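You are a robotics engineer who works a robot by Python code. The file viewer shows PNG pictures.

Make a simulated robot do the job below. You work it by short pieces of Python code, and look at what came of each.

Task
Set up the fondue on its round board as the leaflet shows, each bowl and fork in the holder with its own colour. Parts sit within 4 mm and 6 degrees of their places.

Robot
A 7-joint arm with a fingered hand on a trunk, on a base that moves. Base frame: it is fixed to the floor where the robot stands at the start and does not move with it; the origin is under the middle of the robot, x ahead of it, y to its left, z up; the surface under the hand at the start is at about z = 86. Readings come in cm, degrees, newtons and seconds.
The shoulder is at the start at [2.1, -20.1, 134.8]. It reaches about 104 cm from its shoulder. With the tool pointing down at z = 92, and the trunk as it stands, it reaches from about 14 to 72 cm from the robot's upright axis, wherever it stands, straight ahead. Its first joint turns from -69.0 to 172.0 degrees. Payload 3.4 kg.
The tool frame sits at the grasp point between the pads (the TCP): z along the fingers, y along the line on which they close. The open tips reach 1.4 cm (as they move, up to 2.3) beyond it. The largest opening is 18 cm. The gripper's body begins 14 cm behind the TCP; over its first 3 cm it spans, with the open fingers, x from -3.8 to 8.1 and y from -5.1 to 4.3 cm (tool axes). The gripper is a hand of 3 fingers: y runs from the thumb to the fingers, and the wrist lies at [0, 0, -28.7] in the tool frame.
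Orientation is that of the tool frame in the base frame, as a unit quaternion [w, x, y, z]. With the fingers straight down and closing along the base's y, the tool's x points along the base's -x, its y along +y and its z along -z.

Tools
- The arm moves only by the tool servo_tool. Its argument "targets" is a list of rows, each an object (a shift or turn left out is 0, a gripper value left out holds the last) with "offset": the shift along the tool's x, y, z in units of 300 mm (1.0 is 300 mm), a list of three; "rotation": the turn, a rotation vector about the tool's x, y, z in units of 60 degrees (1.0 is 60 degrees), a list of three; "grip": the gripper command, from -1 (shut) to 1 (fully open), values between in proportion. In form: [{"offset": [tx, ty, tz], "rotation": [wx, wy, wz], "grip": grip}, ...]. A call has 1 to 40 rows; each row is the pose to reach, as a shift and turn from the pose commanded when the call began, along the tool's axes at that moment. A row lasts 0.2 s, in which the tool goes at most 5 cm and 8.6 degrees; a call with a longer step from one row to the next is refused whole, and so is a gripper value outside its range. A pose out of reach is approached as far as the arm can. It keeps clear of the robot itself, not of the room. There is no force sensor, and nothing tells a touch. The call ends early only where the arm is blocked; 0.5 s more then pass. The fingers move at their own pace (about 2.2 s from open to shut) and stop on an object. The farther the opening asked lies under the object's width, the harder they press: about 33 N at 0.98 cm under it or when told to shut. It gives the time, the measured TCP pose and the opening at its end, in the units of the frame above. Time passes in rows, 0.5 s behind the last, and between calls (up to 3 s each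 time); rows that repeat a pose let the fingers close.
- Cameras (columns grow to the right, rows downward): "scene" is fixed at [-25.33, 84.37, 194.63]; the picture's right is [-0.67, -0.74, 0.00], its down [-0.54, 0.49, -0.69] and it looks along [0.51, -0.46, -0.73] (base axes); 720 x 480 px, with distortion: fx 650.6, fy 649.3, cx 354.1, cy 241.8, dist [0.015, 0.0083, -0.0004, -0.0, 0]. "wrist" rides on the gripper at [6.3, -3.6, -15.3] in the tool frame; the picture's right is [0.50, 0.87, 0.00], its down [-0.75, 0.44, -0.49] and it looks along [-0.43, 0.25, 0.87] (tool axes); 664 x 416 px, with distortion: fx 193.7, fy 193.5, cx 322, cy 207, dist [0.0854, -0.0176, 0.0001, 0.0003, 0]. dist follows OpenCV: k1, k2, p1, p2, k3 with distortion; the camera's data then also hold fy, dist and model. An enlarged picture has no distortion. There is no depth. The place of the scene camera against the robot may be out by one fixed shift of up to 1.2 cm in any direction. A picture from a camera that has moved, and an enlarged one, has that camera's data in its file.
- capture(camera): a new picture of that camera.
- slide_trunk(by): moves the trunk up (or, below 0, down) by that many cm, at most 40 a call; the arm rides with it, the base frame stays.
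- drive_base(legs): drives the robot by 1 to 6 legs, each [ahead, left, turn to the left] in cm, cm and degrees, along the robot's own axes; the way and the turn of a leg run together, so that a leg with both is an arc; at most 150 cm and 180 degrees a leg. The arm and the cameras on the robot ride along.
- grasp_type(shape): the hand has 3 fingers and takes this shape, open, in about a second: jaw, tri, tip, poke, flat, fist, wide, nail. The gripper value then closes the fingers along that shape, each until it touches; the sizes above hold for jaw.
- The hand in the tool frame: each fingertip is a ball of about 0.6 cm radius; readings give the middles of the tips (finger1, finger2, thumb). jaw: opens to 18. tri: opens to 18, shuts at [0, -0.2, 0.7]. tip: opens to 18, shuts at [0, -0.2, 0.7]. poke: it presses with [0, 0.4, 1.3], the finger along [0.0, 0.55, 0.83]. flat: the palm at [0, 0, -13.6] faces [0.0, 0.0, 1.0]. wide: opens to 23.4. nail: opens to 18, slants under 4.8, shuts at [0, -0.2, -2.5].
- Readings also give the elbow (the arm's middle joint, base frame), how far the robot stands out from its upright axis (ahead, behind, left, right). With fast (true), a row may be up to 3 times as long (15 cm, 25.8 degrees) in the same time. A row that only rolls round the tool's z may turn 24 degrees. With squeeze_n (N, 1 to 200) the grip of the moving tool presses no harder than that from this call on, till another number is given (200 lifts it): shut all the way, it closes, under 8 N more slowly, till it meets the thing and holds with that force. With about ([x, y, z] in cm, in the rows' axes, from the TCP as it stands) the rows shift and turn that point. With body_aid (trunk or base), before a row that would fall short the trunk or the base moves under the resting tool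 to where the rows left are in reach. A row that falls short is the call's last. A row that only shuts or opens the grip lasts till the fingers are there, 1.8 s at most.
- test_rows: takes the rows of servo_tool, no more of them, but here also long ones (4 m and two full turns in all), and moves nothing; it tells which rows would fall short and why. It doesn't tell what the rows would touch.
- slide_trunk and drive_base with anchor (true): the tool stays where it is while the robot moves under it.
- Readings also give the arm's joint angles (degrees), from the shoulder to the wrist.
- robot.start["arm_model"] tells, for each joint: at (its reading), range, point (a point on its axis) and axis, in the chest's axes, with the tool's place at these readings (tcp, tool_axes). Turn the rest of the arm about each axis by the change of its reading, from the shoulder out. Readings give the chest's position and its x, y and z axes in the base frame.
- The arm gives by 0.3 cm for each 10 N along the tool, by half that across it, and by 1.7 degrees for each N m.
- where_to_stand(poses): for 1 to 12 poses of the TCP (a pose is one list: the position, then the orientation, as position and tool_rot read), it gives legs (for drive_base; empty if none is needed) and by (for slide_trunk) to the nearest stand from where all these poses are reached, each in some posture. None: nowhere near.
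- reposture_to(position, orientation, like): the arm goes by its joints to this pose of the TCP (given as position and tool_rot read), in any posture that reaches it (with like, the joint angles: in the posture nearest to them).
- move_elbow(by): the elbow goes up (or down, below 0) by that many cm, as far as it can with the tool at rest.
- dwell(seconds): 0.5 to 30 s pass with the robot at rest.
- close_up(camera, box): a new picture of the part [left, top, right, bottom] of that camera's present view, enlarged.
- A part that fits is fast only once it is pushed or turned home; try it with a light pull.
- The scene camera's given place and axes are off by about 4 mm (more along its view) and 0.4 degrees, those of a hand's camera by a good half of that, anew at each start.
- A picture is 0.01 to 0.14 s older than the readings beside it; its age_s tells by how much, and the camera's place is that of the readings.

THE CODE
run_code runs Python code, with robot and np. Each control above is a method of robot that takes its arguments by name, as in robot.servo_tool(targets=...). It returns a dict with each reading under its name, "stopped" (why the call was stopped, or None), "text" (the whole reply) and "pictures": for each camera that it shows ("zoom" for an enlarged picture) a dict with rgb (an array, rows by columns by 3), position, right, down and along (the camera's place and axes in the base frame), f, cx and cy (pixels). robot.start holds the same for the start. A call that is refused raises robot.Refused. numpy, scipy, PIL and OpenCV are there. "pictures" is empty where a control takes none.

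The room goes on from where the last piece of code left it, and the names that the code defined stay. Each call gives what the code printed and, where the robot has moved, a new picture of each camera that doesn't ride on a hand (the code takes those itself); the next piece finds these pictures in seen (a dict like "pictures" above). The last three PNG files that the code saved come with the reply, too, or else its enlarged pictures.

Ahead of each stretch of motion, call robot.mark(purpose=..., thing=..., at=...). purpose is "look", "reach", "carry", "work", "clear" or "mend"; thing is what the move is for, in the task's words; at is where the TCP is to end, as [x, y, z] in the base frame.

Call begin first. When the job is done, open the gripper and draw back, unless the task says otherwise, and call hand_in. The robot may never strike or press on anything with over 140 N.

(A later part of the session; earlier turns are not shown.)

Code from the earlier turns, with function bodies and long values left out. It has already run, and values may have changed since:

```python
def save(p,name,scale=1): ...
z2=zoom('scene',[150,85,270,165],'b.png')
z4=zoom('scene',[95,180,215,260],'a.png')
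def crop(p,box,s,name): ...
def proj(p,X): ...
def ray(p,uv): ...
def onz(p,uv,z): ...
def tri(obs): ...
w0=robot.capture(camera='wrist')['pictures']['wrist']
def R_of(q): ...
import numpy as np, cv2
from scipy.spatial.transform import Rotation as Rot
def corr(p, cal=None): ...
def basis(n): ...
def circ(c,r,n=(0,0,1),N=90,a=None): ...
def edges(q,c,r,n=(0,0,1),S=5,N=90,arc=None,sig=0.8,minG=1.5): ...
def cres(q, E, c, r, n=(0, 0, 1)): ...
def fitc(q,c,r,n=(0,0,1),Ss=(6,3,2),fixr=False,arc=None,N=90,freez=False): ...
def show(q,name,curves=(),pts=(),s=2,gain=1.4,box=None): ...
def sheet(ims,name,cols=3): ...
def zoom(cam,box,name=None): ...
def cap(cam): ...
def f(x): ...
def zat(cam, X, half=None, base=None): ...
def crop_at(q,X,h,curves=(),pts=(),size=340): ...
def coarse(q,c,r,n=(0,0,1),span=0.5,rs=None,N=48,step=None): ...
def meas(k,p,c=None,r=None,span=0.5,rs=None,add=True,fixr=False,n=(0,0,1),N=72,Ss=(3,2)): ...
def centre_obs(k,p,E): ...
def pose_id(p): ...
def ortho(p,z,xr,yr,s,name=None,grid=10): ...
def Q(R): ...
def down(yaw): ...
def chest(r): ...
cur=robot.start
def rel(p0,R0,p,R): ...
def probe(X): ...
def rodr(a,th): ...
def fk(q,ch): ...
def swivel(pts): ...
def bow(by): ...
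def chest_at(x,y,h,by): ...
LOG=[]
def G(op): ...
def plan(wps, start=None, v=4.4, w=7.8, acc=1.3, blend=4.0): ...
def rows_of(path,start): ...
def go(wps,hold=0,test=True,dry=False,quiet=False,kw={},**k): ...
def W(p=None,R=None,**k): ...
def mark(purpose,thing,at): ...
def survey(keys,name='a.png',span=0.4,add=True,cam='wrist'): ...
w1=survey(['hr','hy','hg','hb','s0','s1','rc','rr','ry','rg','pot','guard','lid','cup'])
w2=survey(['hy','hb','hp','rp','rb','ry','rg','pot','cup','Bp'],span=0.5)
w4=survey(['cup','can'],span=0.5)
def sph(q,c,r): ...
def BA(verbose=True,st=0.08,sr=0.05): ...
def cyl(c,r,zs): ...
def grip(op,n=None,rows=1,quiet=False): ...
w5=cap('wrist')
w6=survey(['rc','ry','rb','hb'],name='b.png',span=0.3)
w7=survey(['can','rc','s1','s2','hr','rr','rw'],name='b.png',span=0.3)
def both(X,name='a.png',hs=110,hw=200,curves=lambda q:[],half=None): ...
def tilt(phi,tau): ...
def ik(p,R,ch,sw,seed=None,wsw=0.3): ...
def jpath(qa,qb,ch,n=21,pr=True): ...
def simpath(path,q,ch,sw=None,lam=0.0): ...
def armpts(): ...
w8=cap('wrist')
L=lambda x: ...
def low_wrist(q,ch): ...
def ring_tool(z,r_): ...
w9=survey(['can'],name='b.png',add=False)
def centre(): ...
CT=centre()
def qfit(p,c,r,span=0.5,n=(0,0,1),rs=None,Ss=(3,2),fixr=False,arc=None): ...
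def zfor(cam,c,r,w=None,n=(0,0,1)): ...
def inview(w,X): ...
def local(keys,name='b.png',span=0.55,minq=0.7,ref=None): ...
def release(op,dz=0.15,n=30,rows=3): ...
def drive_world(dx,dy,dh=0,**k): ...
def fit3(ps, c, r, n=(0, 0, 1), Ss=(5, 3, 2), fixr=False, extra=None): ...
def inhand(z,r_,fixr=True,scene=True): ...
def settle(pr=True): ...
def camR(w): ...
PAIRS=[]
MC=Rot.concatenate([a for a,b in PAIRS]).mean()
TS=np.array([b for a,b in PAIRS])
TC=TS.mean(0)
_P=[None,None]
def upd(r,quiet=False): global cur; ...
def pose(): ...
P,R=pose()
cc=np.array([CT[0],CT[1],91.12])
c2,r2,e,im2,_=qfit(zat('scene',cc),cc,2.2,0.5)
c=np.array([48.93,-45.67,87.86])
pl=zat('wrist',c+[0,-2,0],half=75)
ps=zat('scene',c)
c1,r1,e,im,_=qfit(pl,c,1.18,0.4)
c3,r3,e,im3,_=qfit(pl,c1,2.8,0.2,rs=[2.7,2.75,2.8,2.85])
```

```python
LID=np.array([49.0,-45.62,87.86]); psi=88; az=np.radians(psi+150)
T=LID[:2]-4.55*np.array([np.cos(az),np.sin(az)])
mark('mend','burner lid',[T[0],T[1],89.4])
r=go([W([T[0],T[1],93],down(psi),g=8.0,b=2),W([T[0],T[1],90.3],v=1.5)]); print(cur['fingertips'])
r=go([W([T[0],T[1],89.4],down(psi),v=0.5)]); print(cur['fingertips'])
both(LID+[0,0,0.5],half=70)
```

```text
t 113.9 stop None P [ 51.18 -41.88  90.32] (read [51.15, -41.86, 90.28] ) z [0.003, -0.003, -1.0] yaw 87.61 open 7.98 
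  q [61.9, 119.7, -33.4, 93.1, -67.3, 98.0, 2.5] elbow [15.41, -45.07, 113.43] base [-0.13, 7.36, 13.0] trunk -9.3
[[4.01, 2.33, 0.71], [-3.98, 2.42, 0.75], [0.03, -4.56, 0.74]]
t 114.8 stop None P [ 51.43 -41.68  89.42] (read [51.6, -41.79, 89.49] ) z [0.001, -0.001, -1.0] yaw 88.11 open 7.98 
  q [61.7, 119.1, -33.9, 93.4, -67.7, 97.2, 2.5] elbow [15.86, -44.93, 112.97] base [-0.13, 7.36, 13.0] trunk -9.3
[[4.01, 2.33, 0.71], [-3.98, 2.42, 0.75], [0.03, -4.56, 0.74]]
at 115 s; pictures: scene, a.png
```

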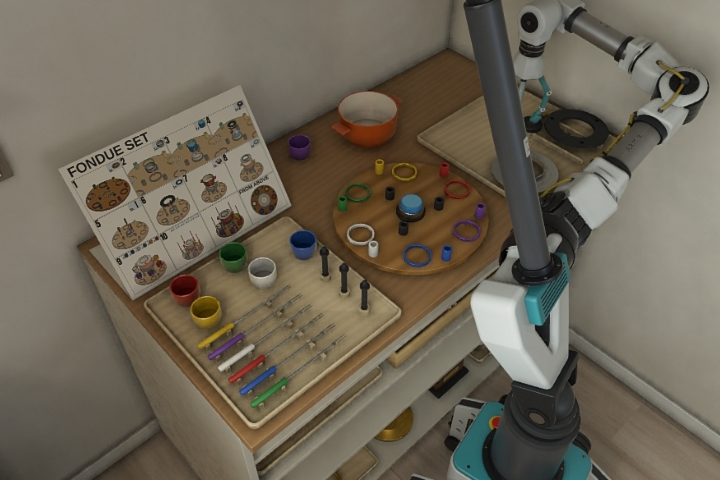

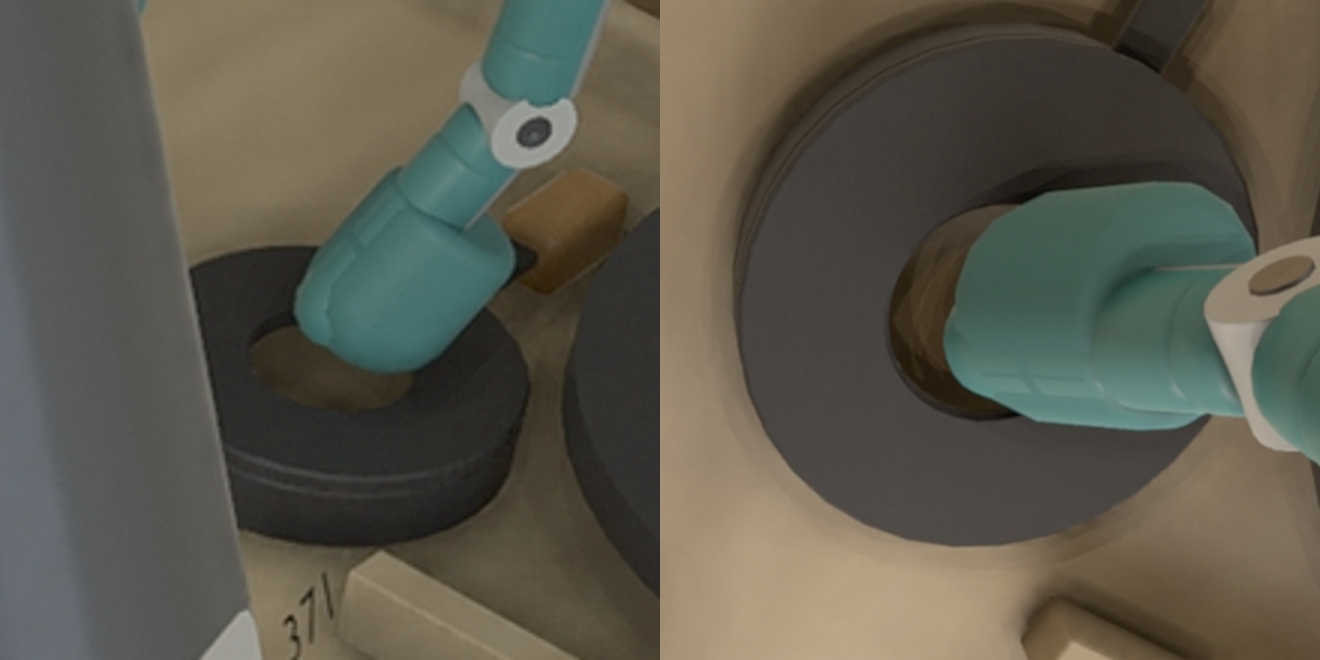

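```python
r=go([W([T[0],T[1],89.0],down(psi),v=0.5)]); print(cur['fingertips'])
both(LID+[0,0,0.5],half=70)
```

```text
t 115.5 stop None P [ 51.32 -41.78  89.  ] (read [51.53, -41.79, 89.07] ) z [0.002, -0.001, -1.0] yaw 88.14 open 7.98 
  q [62.1, 119.1, -34.8, 93.7, -67.8, 96.7, 2.4] elbow [15.91, -45.19, 112.59] base [-0.13, 7.36, 13.0] trunk -9.3
[[4.01, 2.33, 0.71], [-3.98, 2.42, 0.75], [0.03, -4.56, 0.74]]
at 115 s; pictures: scene, a.png
```

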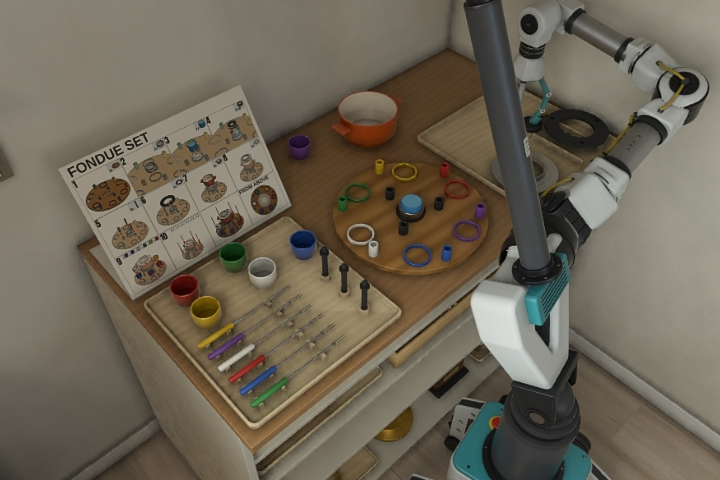

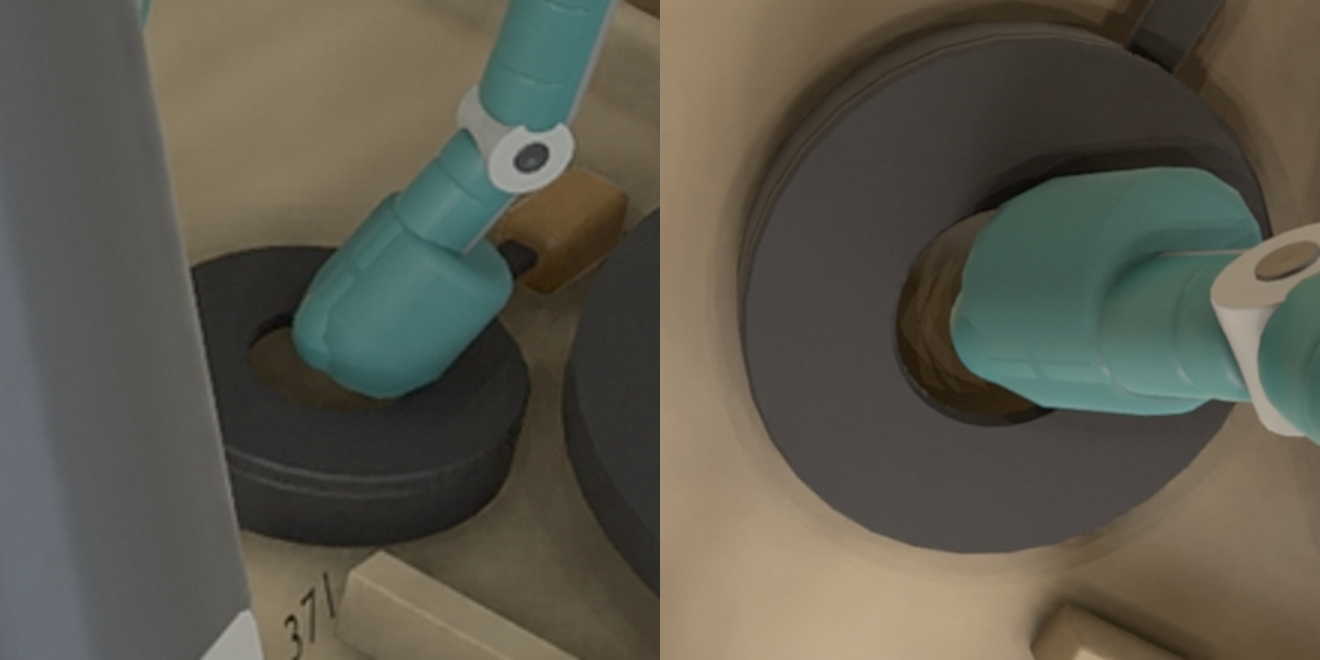

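```python
dv=np.array([np.cos(np.radians(55)),np.sin(np.radians(55))])
r=go([W([T[0],T[1],88.55],down(psi),v=0.5,b=0.2),W([*(T+dv*4.8),88.55],v=1.0)]); print(cur['fingertips'])
c=LID+np.r_[dv*4.2,0]
pl=zat('wrist',c,half=110); c1,r1,e,im,_=qfit(pl,c,2.86,0.8); print(c1,r1,e)
ortho(pl,87.86,(44,58),(-52,-36),55,'c.png',grid=2)
```

```text
t 117.3 stop None P [ 54.17 -37.73  88.67] (read [54.23, -37.93, 88.61] ) z [-0.001, -0.001, -1.0] yaw 88.07 open 7.99 
  q [54.2, 115.3, -25.4, 94.8, -68.4, 96.8, 9.1] elbow [19.25, -45.03, 112.44] base [-0.13, 7.36, 13.0] trunk -9.3
[[4.01, 2.33, 0.71], [-3.98, 2.42, 0.75], [0.03, -4.56, 0.74]]
[ 51.32 -42.23  87.86] 2.884177378683517 (0.33, np.float64(0.67))
at 117 s; pictures: scene, c.png
```

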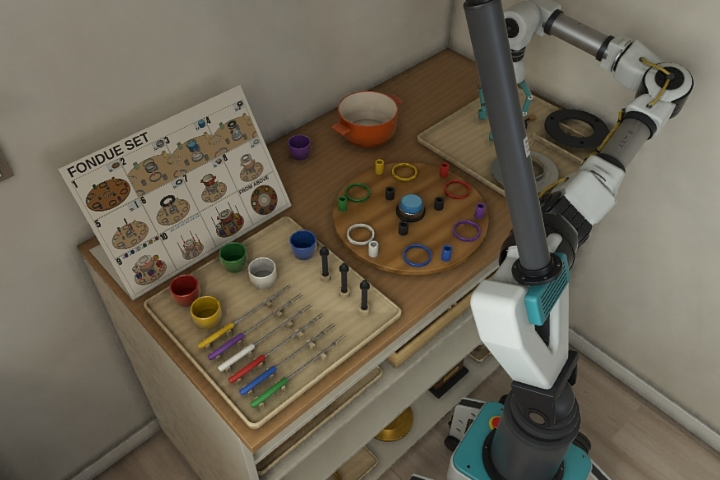

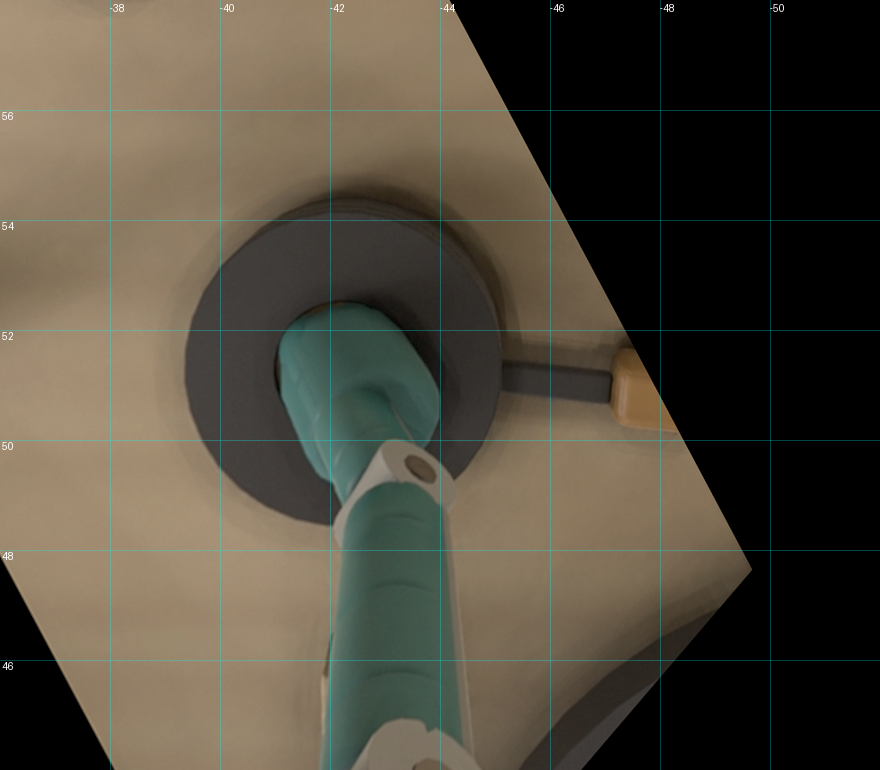

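```python
P,R=pose(); LID=c1.copy(); psi=86
mark('reach','burner lid',[LID[0],LID[1],87.95])
r=go([W(P+np.r_[-dv*0.3,1.5],v=1.0,b=0.6),W([LID[0],LID[1],90.2],down(psi),v=2,b=1),W([LID[0],LID[1],89.2],v=1)])
pl=zat('wrist',LID+[0,-2,0],half=130); c1,r1,e,im,_=qfit(pl,LID,2.86,0.4); print(c1,r1,e); c3,r3,e,im,_=qfit(pl,LID,1.19,0.3); print(c3,r3,e)
ortho(pl,87.86,(44,58),(-52,-36),55,'c.png',grid=2)
```

```text
t 119.0 stop None P [ 51.34 -42.33  89.22] (read [51.54, -42.53, 89.28] ) z [-0.004, 0.002, -1.0] yaw 86.23 open 7.98 
  q [62.4, 118.7, -34.7, 92.5, -68.1, 97.6, 3.5] elbow [15.86, -45.07, 112.65] base [-0.13, 7.36, 13.0] trunk -9.3
[ 51.21 -42.33  87.86] 2.8480909520178206 (0.38, np.float64(0.89))
[ 51.2  -42.33  87.86] 1.2188254770468898 (0.4, np.float64(0.85))
at 119 s; pictures: scene, c.png
```

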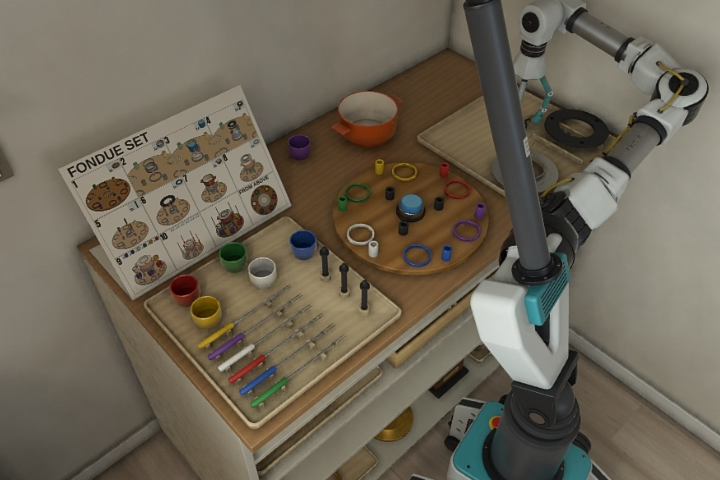

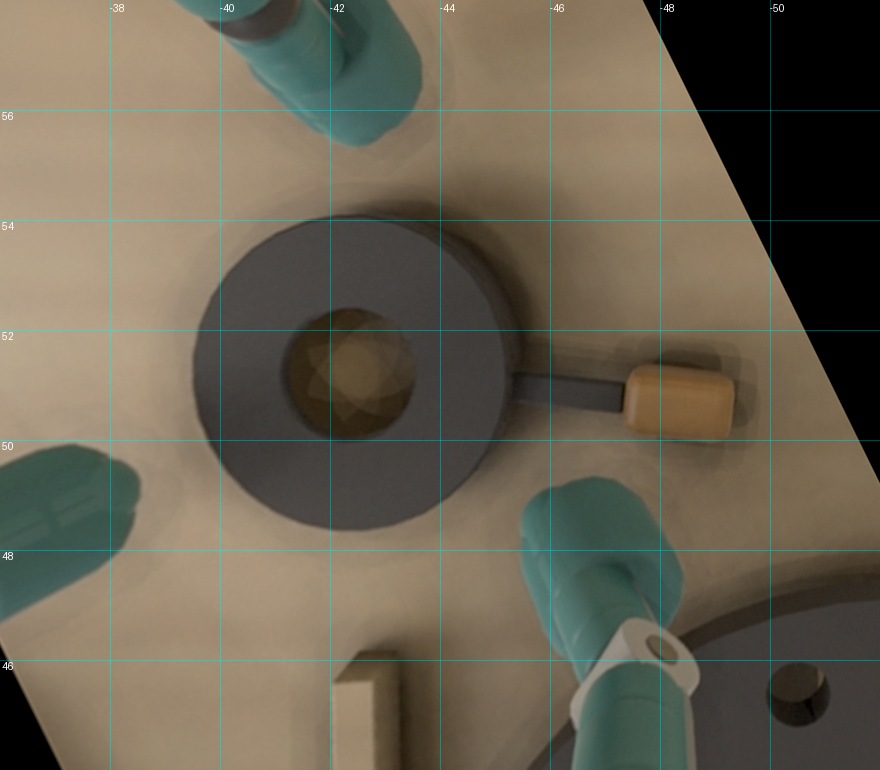

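```python
r=go([W([51.24,-42.33,87.95],down(psi),v=0.7)])
r=grip(5.2,8)
P,R=pose()
mark('carry','burner lid',[46.4,2.5,91.5])
r=go([W(P+[0,0,2.2],v=0.8)])
d,n_=inhand(-0.1,2.85,scene=False)
both(pose()[0],half=120)
```

```text
t 119.9 stop None P [ 51.3  -42.37  87.9 ] (read [51.34, -42.28, 88.1] ) z [0.001, -0.002, -1.0] yaw 85.62 open 7.97 
  q [63.5, 118.8, -37.1, 94.0, -68.6, 95.8, 4.4] elbow [15.53, -45.56, 112.55] base [-0.12, 7.36, 13.0] trunk -9.3
t 120.9 stop None P [ 51.29 -42.37  87.84] (read [51.34, -42.28, 88.05] ) z [0.0, -0.003, -1.0] yaw 85.63 open 5.58 
  q [63.4, 118.8, -37.1, 94.0, -68.6, 95.7, 4.4] elbow [15.53, -45.56, 112.55] base [-0.13, 7.36, 13.0] trunk -9.3
  tips [[2.84, 1.72, 0.59], [-2.89, 1.74, 0.56], [-0.02, -3.11, 0.54]]
t 122.3 stop None P [ 51.2  -42.51  90.14] (read [51.23, -42.35, 90.16] ) z [-0.001, -0.001, -1.0] yaw 85.58 open 5.59 
  q [62.1, 119.4, -33.9, 92.4, -67.7, 98.0, 3.9] elbow [15.77, -44.78, 112.88] base [-0.12, 7.36, 13.0] trunk -9.3
fit3 [ 51.09 -42.55  90.17] 2.85 tilt deg [-0.87  1.1 ] scene shift [] rms [0.27]
   in hand [-0.11 -0.05  0.03] [[2.84, 1.72, 0.59], [-2.89, 1.74, 0.56], [-0.02, -3.11, 0.54]] 5.59
at 122 s; pictures: scene, a.png
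```

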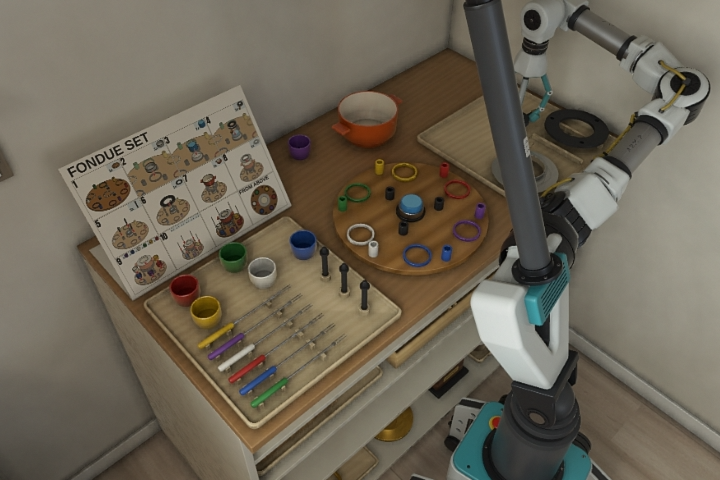

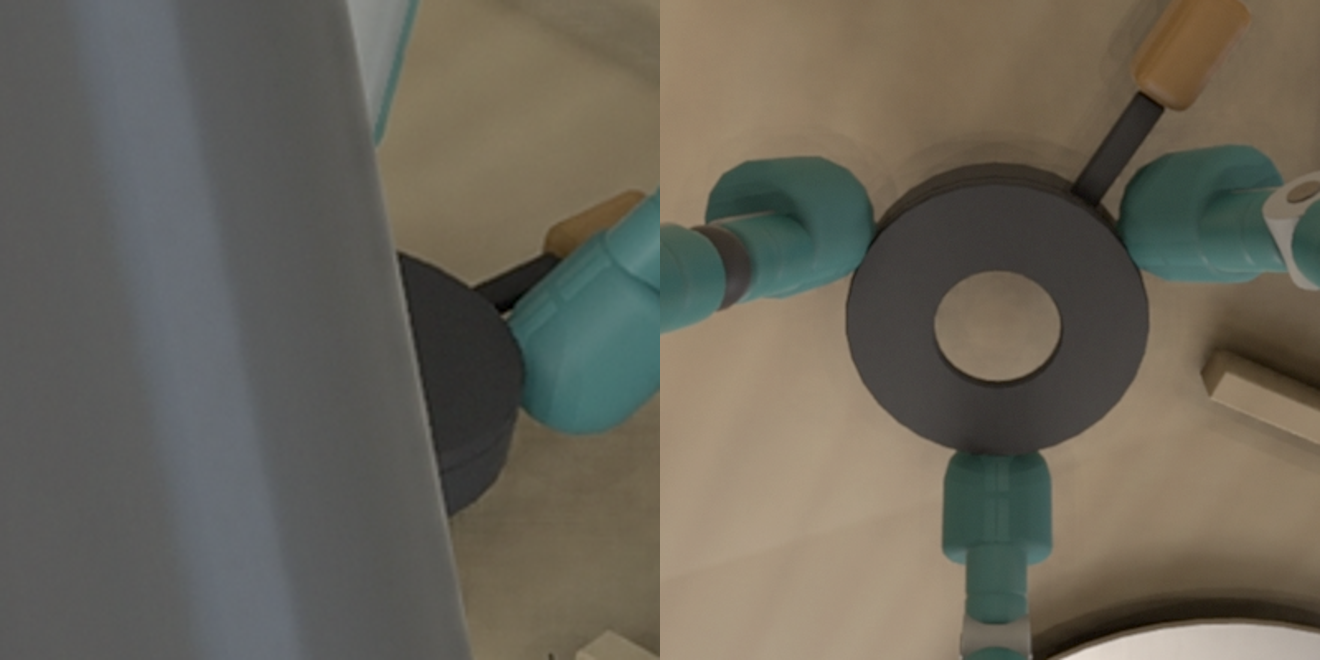

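```python
psi2=1.0
wp=[W([51,-42,94.5],down(psi),v=2,b=2.5),W([49,-20,95.5],down(42),b=8),W([46.45,2.5,95],down(psi2),b=1.5),W([46.45,2.5,93.2],v=1.2)]
r=go(wp,v=3.6,w=7)
d,n_=inhand(0.03,2.85)
off=local(['s0','s1','s2','hg','rg','rw','ry','rb'])
P,R=pose(); pl=zat('wrist',P+[-2,0,0],half=130); ortho(pl,P[2]+d[2]-0.15,(37,52),(-5,10),55,'c.png',grid=2)
both(P+[0,0,-1],half=90)
```

```text
t 126.6 stop None P [46.51  2.57 93.02] (read [46.52, 2.55, 93.03] ) z [-0.005, -0.001, -1.0] yaw 1.02 open 5.14 
  q [8.1, 140.8, 35.3, 118.2, -41.1, 77.7, 147.7] elbow [31.62, -29.34, 127.33] base [-0.12, 7.36, 13.0] trunk -9.3
fit3 [46.28  2.81 92.82] 2.85 tilt deg [-2.11  0.65] scene shift [array([ 0.17, -0.38,  0.02])] rms [0.8, 0.64]
   in hand [-0.23  0.24 -0.2 ] [[2.76, 1.63, 0.61], [-2.81, 1.64, 0.78], [-0.02, -3.28, 0.69]] 5.14
   s0 [-0.1  -0.03  0.  ] 0.615 0.17 1.0 True
   s1 [-0.08 -0.03  0.  ] 0.621 0.09 1.0 True
   s2 [-0.16 -0.06  0.  ] 0.622 0.35 0.32 False
   hg [-0.12 -0.05  0.  ] 0.629 0.31 1.0 True
   rg [-0.12 -0.03  0.  ] 2.633 0.34 0.78 True
   rw [-0.09 -0.1   0.  ] 2.623 0.23 0.9 True
   ry [-0.12  0.    0.  ] 2.637 0.25 0.44 False
   rb [-0.08 -0.06  0.  ] 2.68 0.45 0.82 True
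local offset [-0.08 -0.03 -0.04] rms 0.01 ['s0', 's1', 'hg', 'rg', 'rw', 'rb']
at 127 s; pictures: scene, b.png, c.png, a.png
```

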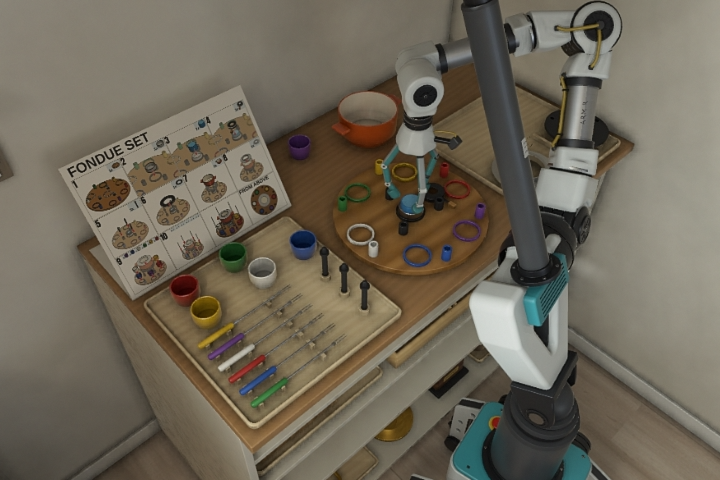

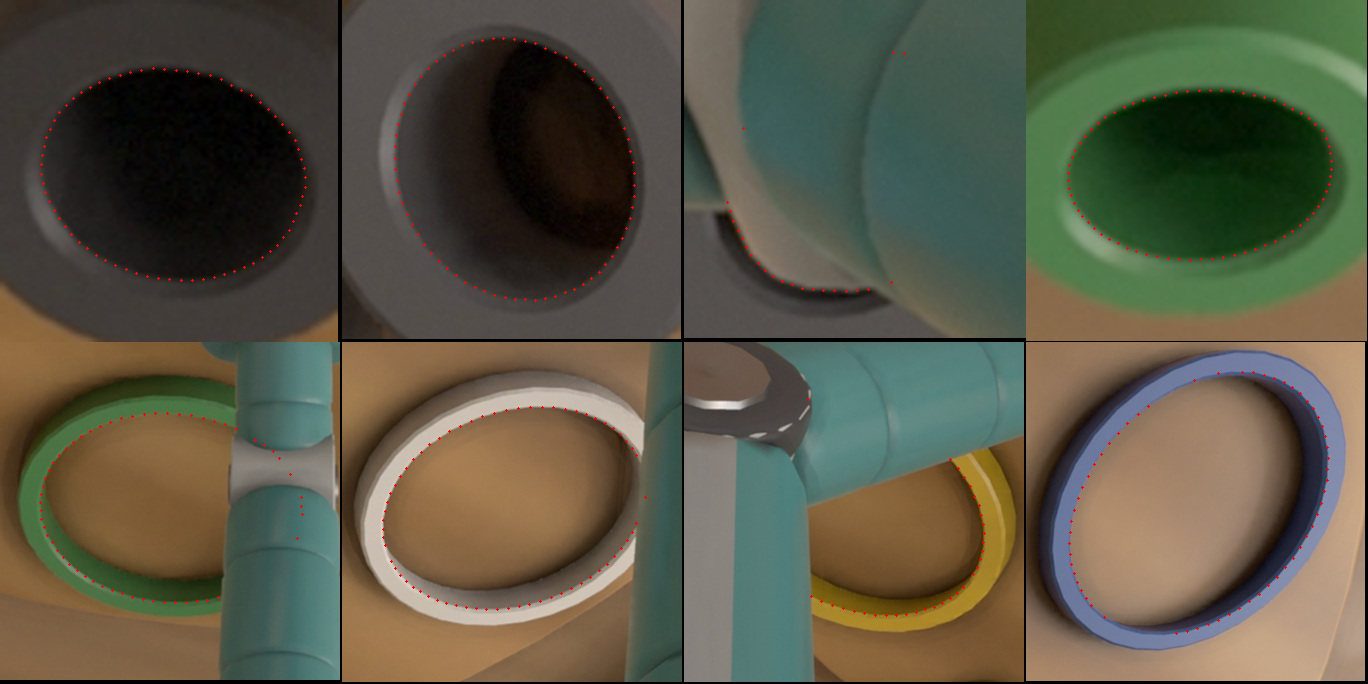

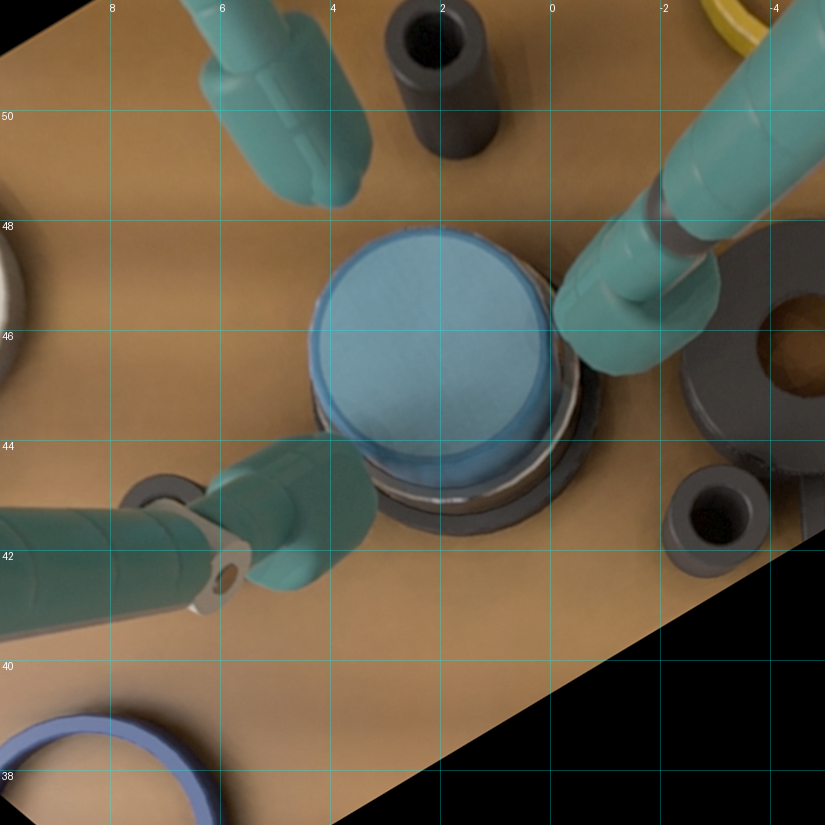

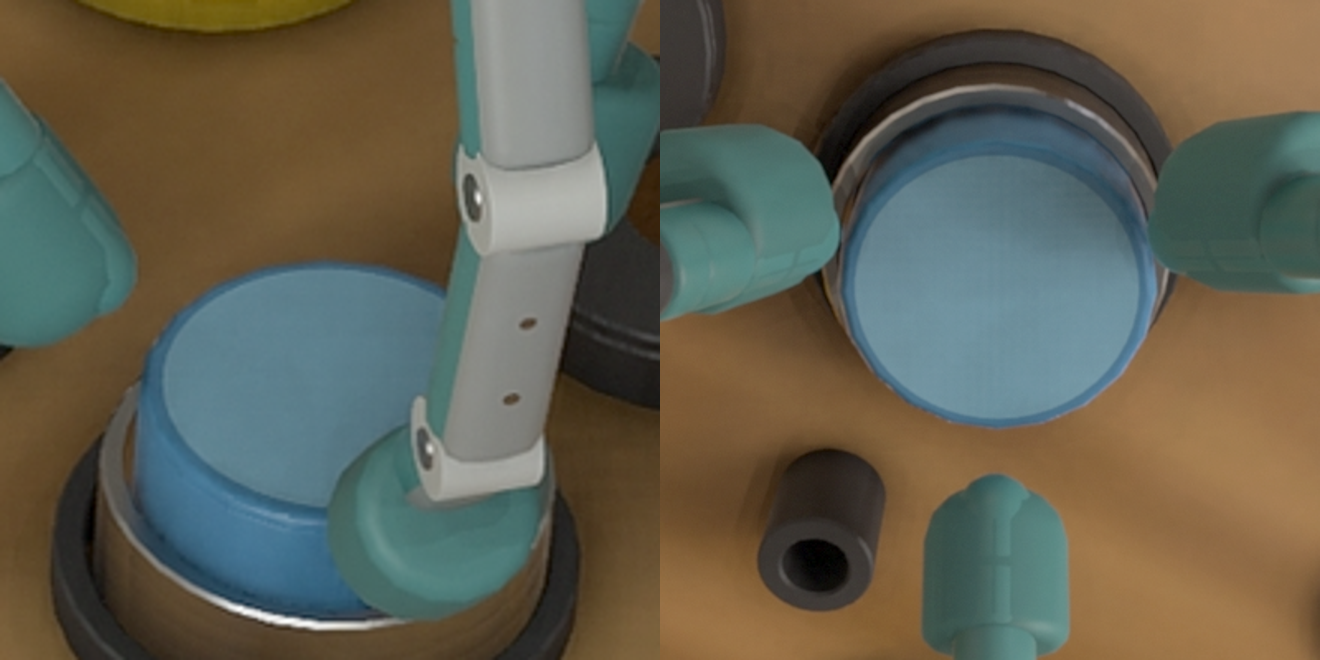

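```python
import glob,os,json
fs=sorted(glob.glob('*_zoom.png'),key=lambda s:int(s.split('_')[0])); print(fs[-25:], os.listdir('.')[:10])
show(corr(zat('scene',[45,-5,88.5])),'a.png',s=1.8,gain=1.8)
w=cap('wrist'); print(proj(corr(w),[46.8,-6.3,88.9]))
pl=zat('wrist',[45,-6,88.9],half=120); show(corr(pl),'b.png',s=2,gain=1.8)
ortho(pl,88.9,(36,54),(-14,4),50,'c.png',grid=2)
```

```text
[] ['now.json', '.link', '.new', 'a.png', '.mark', 'c.png', '.shown', 'printed.txt', 'pics', 'b.png']
[[235.23 135.08]]
at 127 s; pictures: a.png, b.png, c.png
```

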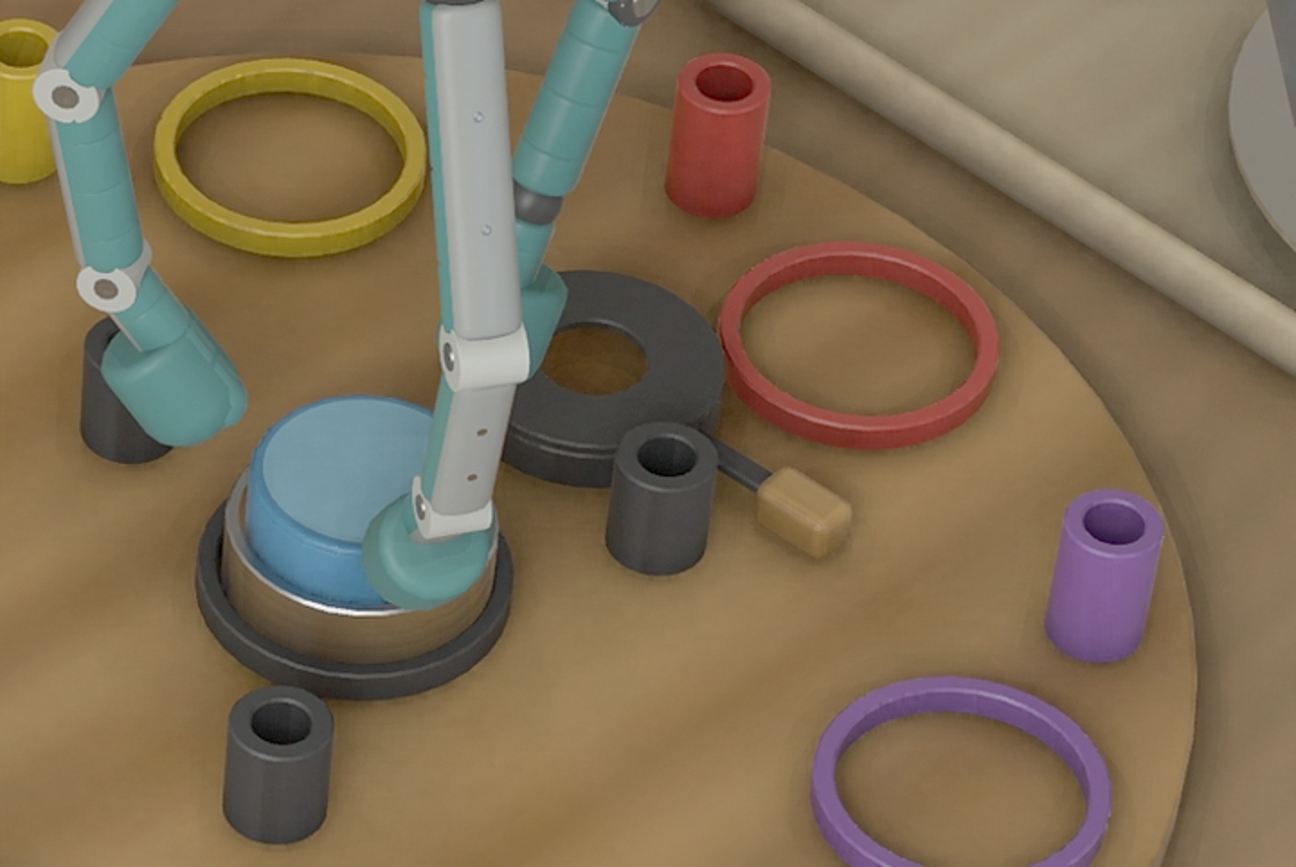

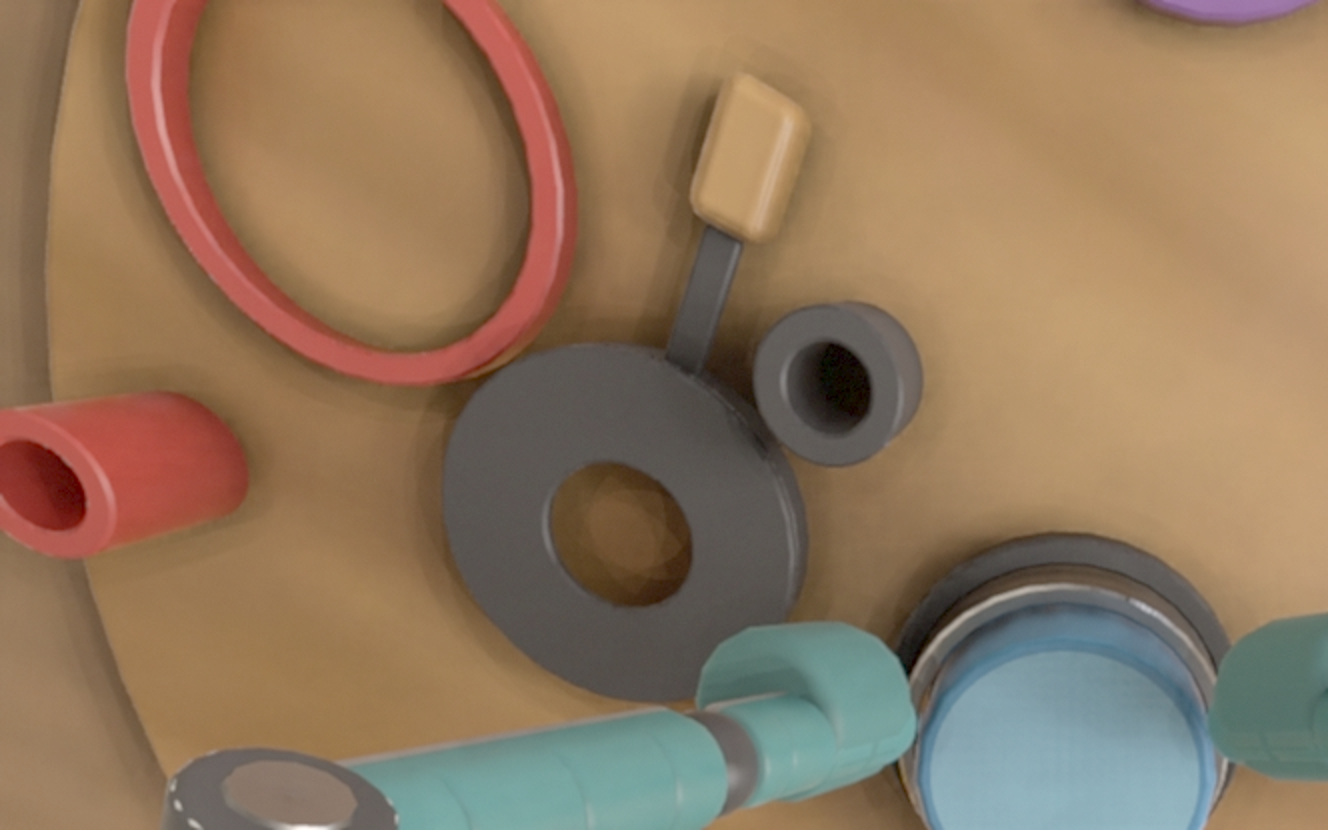

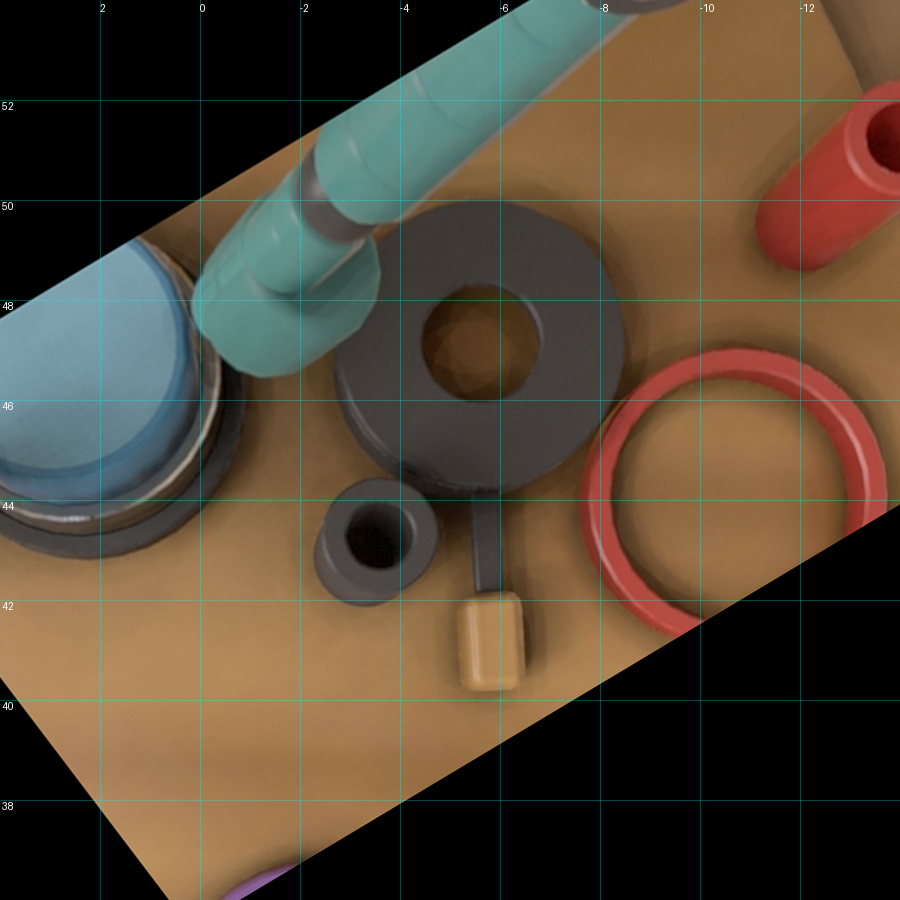

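```python
prev=None
for L_ in LOG:
    t=np.array(L_['fingertips']); rad=np.hypot(t[:,0],t[:,1])
    s=(L_['opening'],tuple(rad.round(2)),tuple(t[:,2]))
    if s!=prev: print(L_['time_s'],L_['opening'],'2r-1.2=',round(2*rad.mean()-1.2,2),rad,t[:,2])
    prev=s
```

```text
1.9 18.0 2r-1.2= 17.98 [9.57 9.58 9.63] [0.67 0.78 0.74]
14.0 8.37 2r-1.2= 8.41 [4.9  4.72 4.8 ] [0.67 0.65 0.7 ]
17.1 5.17 2r-1.2= 5.11 [3.13 3.26 3.07] [0.69 0.68 0.7 ]
22.4 0.0 2r-1.2= -0.29 [0.48 0.46 0.42] [0.64 0.62 0.79]
25.7 9.01 2r-1.2= 9.03 [5.11 5.16 5.08] [0.71 0.72 0.69]
28.5 8.21 2r-1.2= 8.27 [4.73 4.72 4.75] [0.71 0.72 0.64]
32.0 5.43 2r-1.2= 5.35 [3.33 3.29 3.2 ] [0.7  0.69 0.68]
36.8 5.43 2r-1.2= 5.35 [3.33 3.29 3.2 ] [0.67 0.69 0.68]
43.4 8.59 2r-1.2= 8.71 [4.93 5.03 4.91] [0.69 0.68 0.76]
47.6 7.98 2r-1.2= 8.0 [4.65 4.62 4.53] [0.7  0.75 0.69]
51.0 5.46 2r-1.2= 5.35 [3.29 3.25 3.28] [0.73 0.72 0.69]
56.1 5.5 2r-1.2= 5.37 [3.29 3.29 3.28] [0.73 0.71 0.69]
59.1 6.74 2r-1.2= 6.92 [4.13 4.06 3.99] [0.7  0.74 0.65]
63.1 7.88 2r-1.2= 8.01 [4.65 4.54 4.63] [0.68 0.66 0.66]
71.1 5.46 2r-1.2= 5.31 [3.2  3.24 3.32] [0.68 0.67 0.72]
72.3 5.43 2r-1.2= 5.32 [3.2  3.25 3.32] [0.68 0.7  0.72]
77.3 5.43 2r-1.2= 5.36 [3.2  3.32 3.32] [0.68 0.69 0.72]
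79.8 5.38 2r-1.2= 5.29 [3.23 3.2  3.3 ] [0.58 0.56 0.69]
81.5 7.2 2r-1.2= 7.35 [4.21 4.3  4.32] [0.68 0.89 0.72]
87.3 7.19 2r-1.2= 7.35 [4.21 4.3  4.32] [0.68 0.89 0.72]
92.6 4.83 2r-1.2= 4.51 [2.94 2.88 2.75] [0.72 0.68 0.53]
93.8 4.77 2r-1.2= 4.51 [2.94 2.88 2.75] [0.72 0.68 0.53]
94.8 4.78 2r-1.2= 4.56 [2.94 2.96 2.75] [0.72 0.59 0.53]
96.9 4.77 2r-1.2= 4.61 [3.01 2.96 2.75] [0.74 0.59 0.53]
103.2 4.69 2r-1.2= 4.64 [2.98 2.95 2.83] [0.72 0.74 0.71]
107.1 7.36 2r-1.2= 7.34 [4.31 4.2  4.3 ] [0.73 0.69 0.74]
110.5 8.1 2r-1.2= 8.27 [4.7  4.76 4.74] [0.78 0.73 0.69]
113.9 7.98 2r-1.2= 8.04 [4.64 4.66 4.56] [0.71 0.75 0.74]
117.3 7.99 2r-1.2= 8.04 [4.64 4.66 4.56] [0.71 0.75 0.74]
119.0 7.98 2r-1.2= 8.04 [4.64 4.66 4.56] [0.71 0.75 0.74]
119.9 7.97 2r-1.2= 8.01 [4.64 4.62 4.56] [0.71 0.66 0.74]
120.9 5.58 2r-1.2= 5.34 [3.32 3.37 3.11] [0.59 0.56 0.54]
122.3 5.59 2r-1.2= 5.34 [3.32 3.37 3.11] [0.59 0.56 0.54]
126.6 5.14 2r-1.2= 5.29 [3.21 3.25 3.28] [0.61 0.78 0.69]
at 127 s; pictures: none, as the robot has not moved
```

```python
c1,r1,e,im,_=qfit(pl,[47.1,-5.6,88.88],1.2,0.4); print(c1,r1,e); LID=c1.copy(); psi=47
mark('mend','burner lid',[LID[0],LID[1],88.95])
r=go([W([46.6,1.5,94.3],down(8),g=6.4,b=1.5),W([LID[0],LID[1],94],down(psi),b=1.5),W([LID[0],LID[1]-0.1,90.6],v=1.2)])
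pl=zat('wrist',LID,half=130); c1,r1,e,im,_=qfit(pl,LID,2.86,0.4); print(c1,r1,e); c3,r3,e,im,_=qfit(pl,LID,1.2,0.3); print(c3,r3,e)
both(LID+[0,2,1],half=130,hs=170); print(cur['fingertips'])
```

```text
[47.15 -5.61 88.88] 1.1788486643967042 (0.36, np.float64(0.94))
t 129.5 stop None P [47.17 -5.61 90.61] (read [47.11, -5.59, 90.63] ) z [0.007, 0.006, -1.0] yaw 46.91 open 6.38 
  q [5.5, 122.0, 39.1, 121.8, -54.7, 88.6, 103.4] elbow [32.31, -38.26, 118.49] base [-0.13, 7.36, 13.0] trunk -9.3
[47.27 -5.67 88.88] 2.8472169909465137 (0.38, np.float64(0.93))
[47.27 -5.67 88.88] 1.207561087721105 (0.28, np.float64(0.88))
[[3.29, 1.93, 0.71], [-3.34, 1.89, 0.71], [-0.06, -3.77, 0.75]]
at 130 s; pictures: scene, a.png
```

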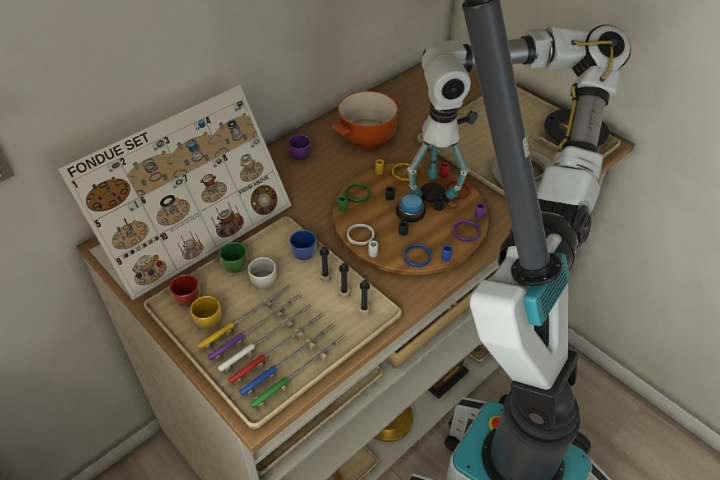

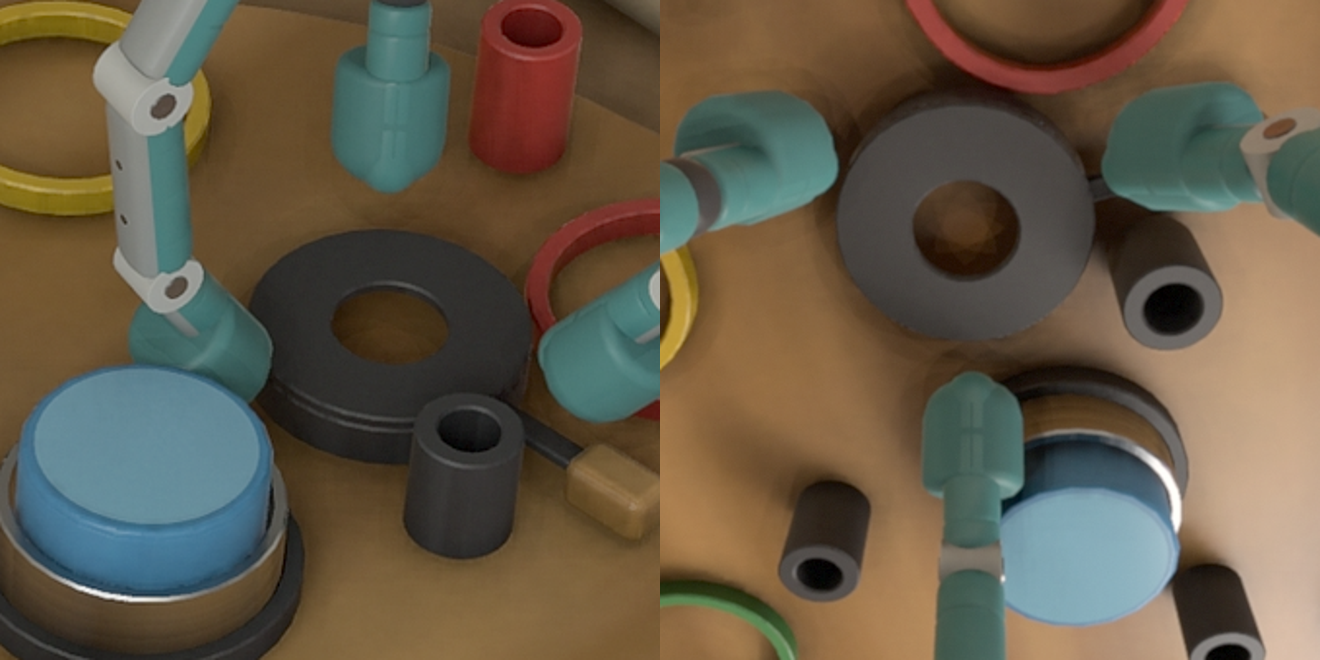

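```python
r=go([W([47.3,-5.67,88.98],down(psi),v=0.6)]); print(cur['fingertips'])
r=grip(5.0,11)
P,R=pose()
mark('carry','burner lid',[46.4,2.5,91.5])
r=go([W(P+[0,0,0.9],v=0.5)])
d,n_=inhand(-0.1,2.85)
r=upd(robot.dwell(seconds=2),True)
d,n_=inhand(-0.1,2.85)
both(pose()[0],half=100)
```

```text
t 130.6 stop None P [47.2  -5.71 89.11] (read [47.32, -5.72, 89.05] ) z [-0.002, -0.003, -1.0] yaw 46.95 open 6.33 
  q [4.4, 121.9, 38.1, 122.7, -55.9, 87.1, 103.7] elbow [32.77, -38.19, 118.54] base [-0.13, 7.36, 13.0] trunk -9.3
[[3.29, 1.93, 0.71], [-3.34, 1.89, 0.71], [-0.06, -3.77, 0.75]]
t 131.8 stop None P [47.18 -5.7  89.08] (read [47.31, -5.72, 89.02] ) z [-0.003, -0.002, -1.0] yaw 46.96 open 5.3 
  q [4.3, 121.9, 38.1, 122.8, -55.9, 87.0, 103.7] elbow [32.77, -38.19, 118.54] base [-0.13, 7.36, 13.0] trunk -9.3
  tips [[2.77, 1.61, 0.71], [-2.8, 1.69, 0.68], [-0.01, -3.09, 0.63]]
t 132.7 stop None P [47.29 -5.69 89.8 ] (read [47.39, -5.74, 89.9] ) z [-0.003, 0.001, -1.0] yaw 46.88 open 5.34 
  q [4.9, 122.2, 38.3, 121.9, -55.1, 87.8, 103.3] elbow [32.32, -38.53, 118.67] base [-0.13, 7.36, 13.0] trunk -9.3
fit3 [47.25 -5.51 89.43] 2.85 tilt deg [-0.57  0.13] scene shift [array([-0.01, -0.02,  0.27])] rms [1.99, 0.84]
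   in hand [-0.04  0.18 -0.38] [[2.77, 1.61, 0.71], [-2.8, 1.69, 0.68], [-0.01, -3.09, 0.63]] 5.34
fit3 [47.26 -5.53 89.45] 2.85 tilt deg [-0.58  0.21] scene shift [array([-0.  , -0.02,  0.27])] rms [1.91, 0.82]
   in hand [-0.04  0.18 -0.36] [[2.77, 1.61, 0.71], [-2.8, 1.69, 0.68], [-0.01, -3.09, 0.63]] 5.34
at 135 s; pictures: scene, a.png
```

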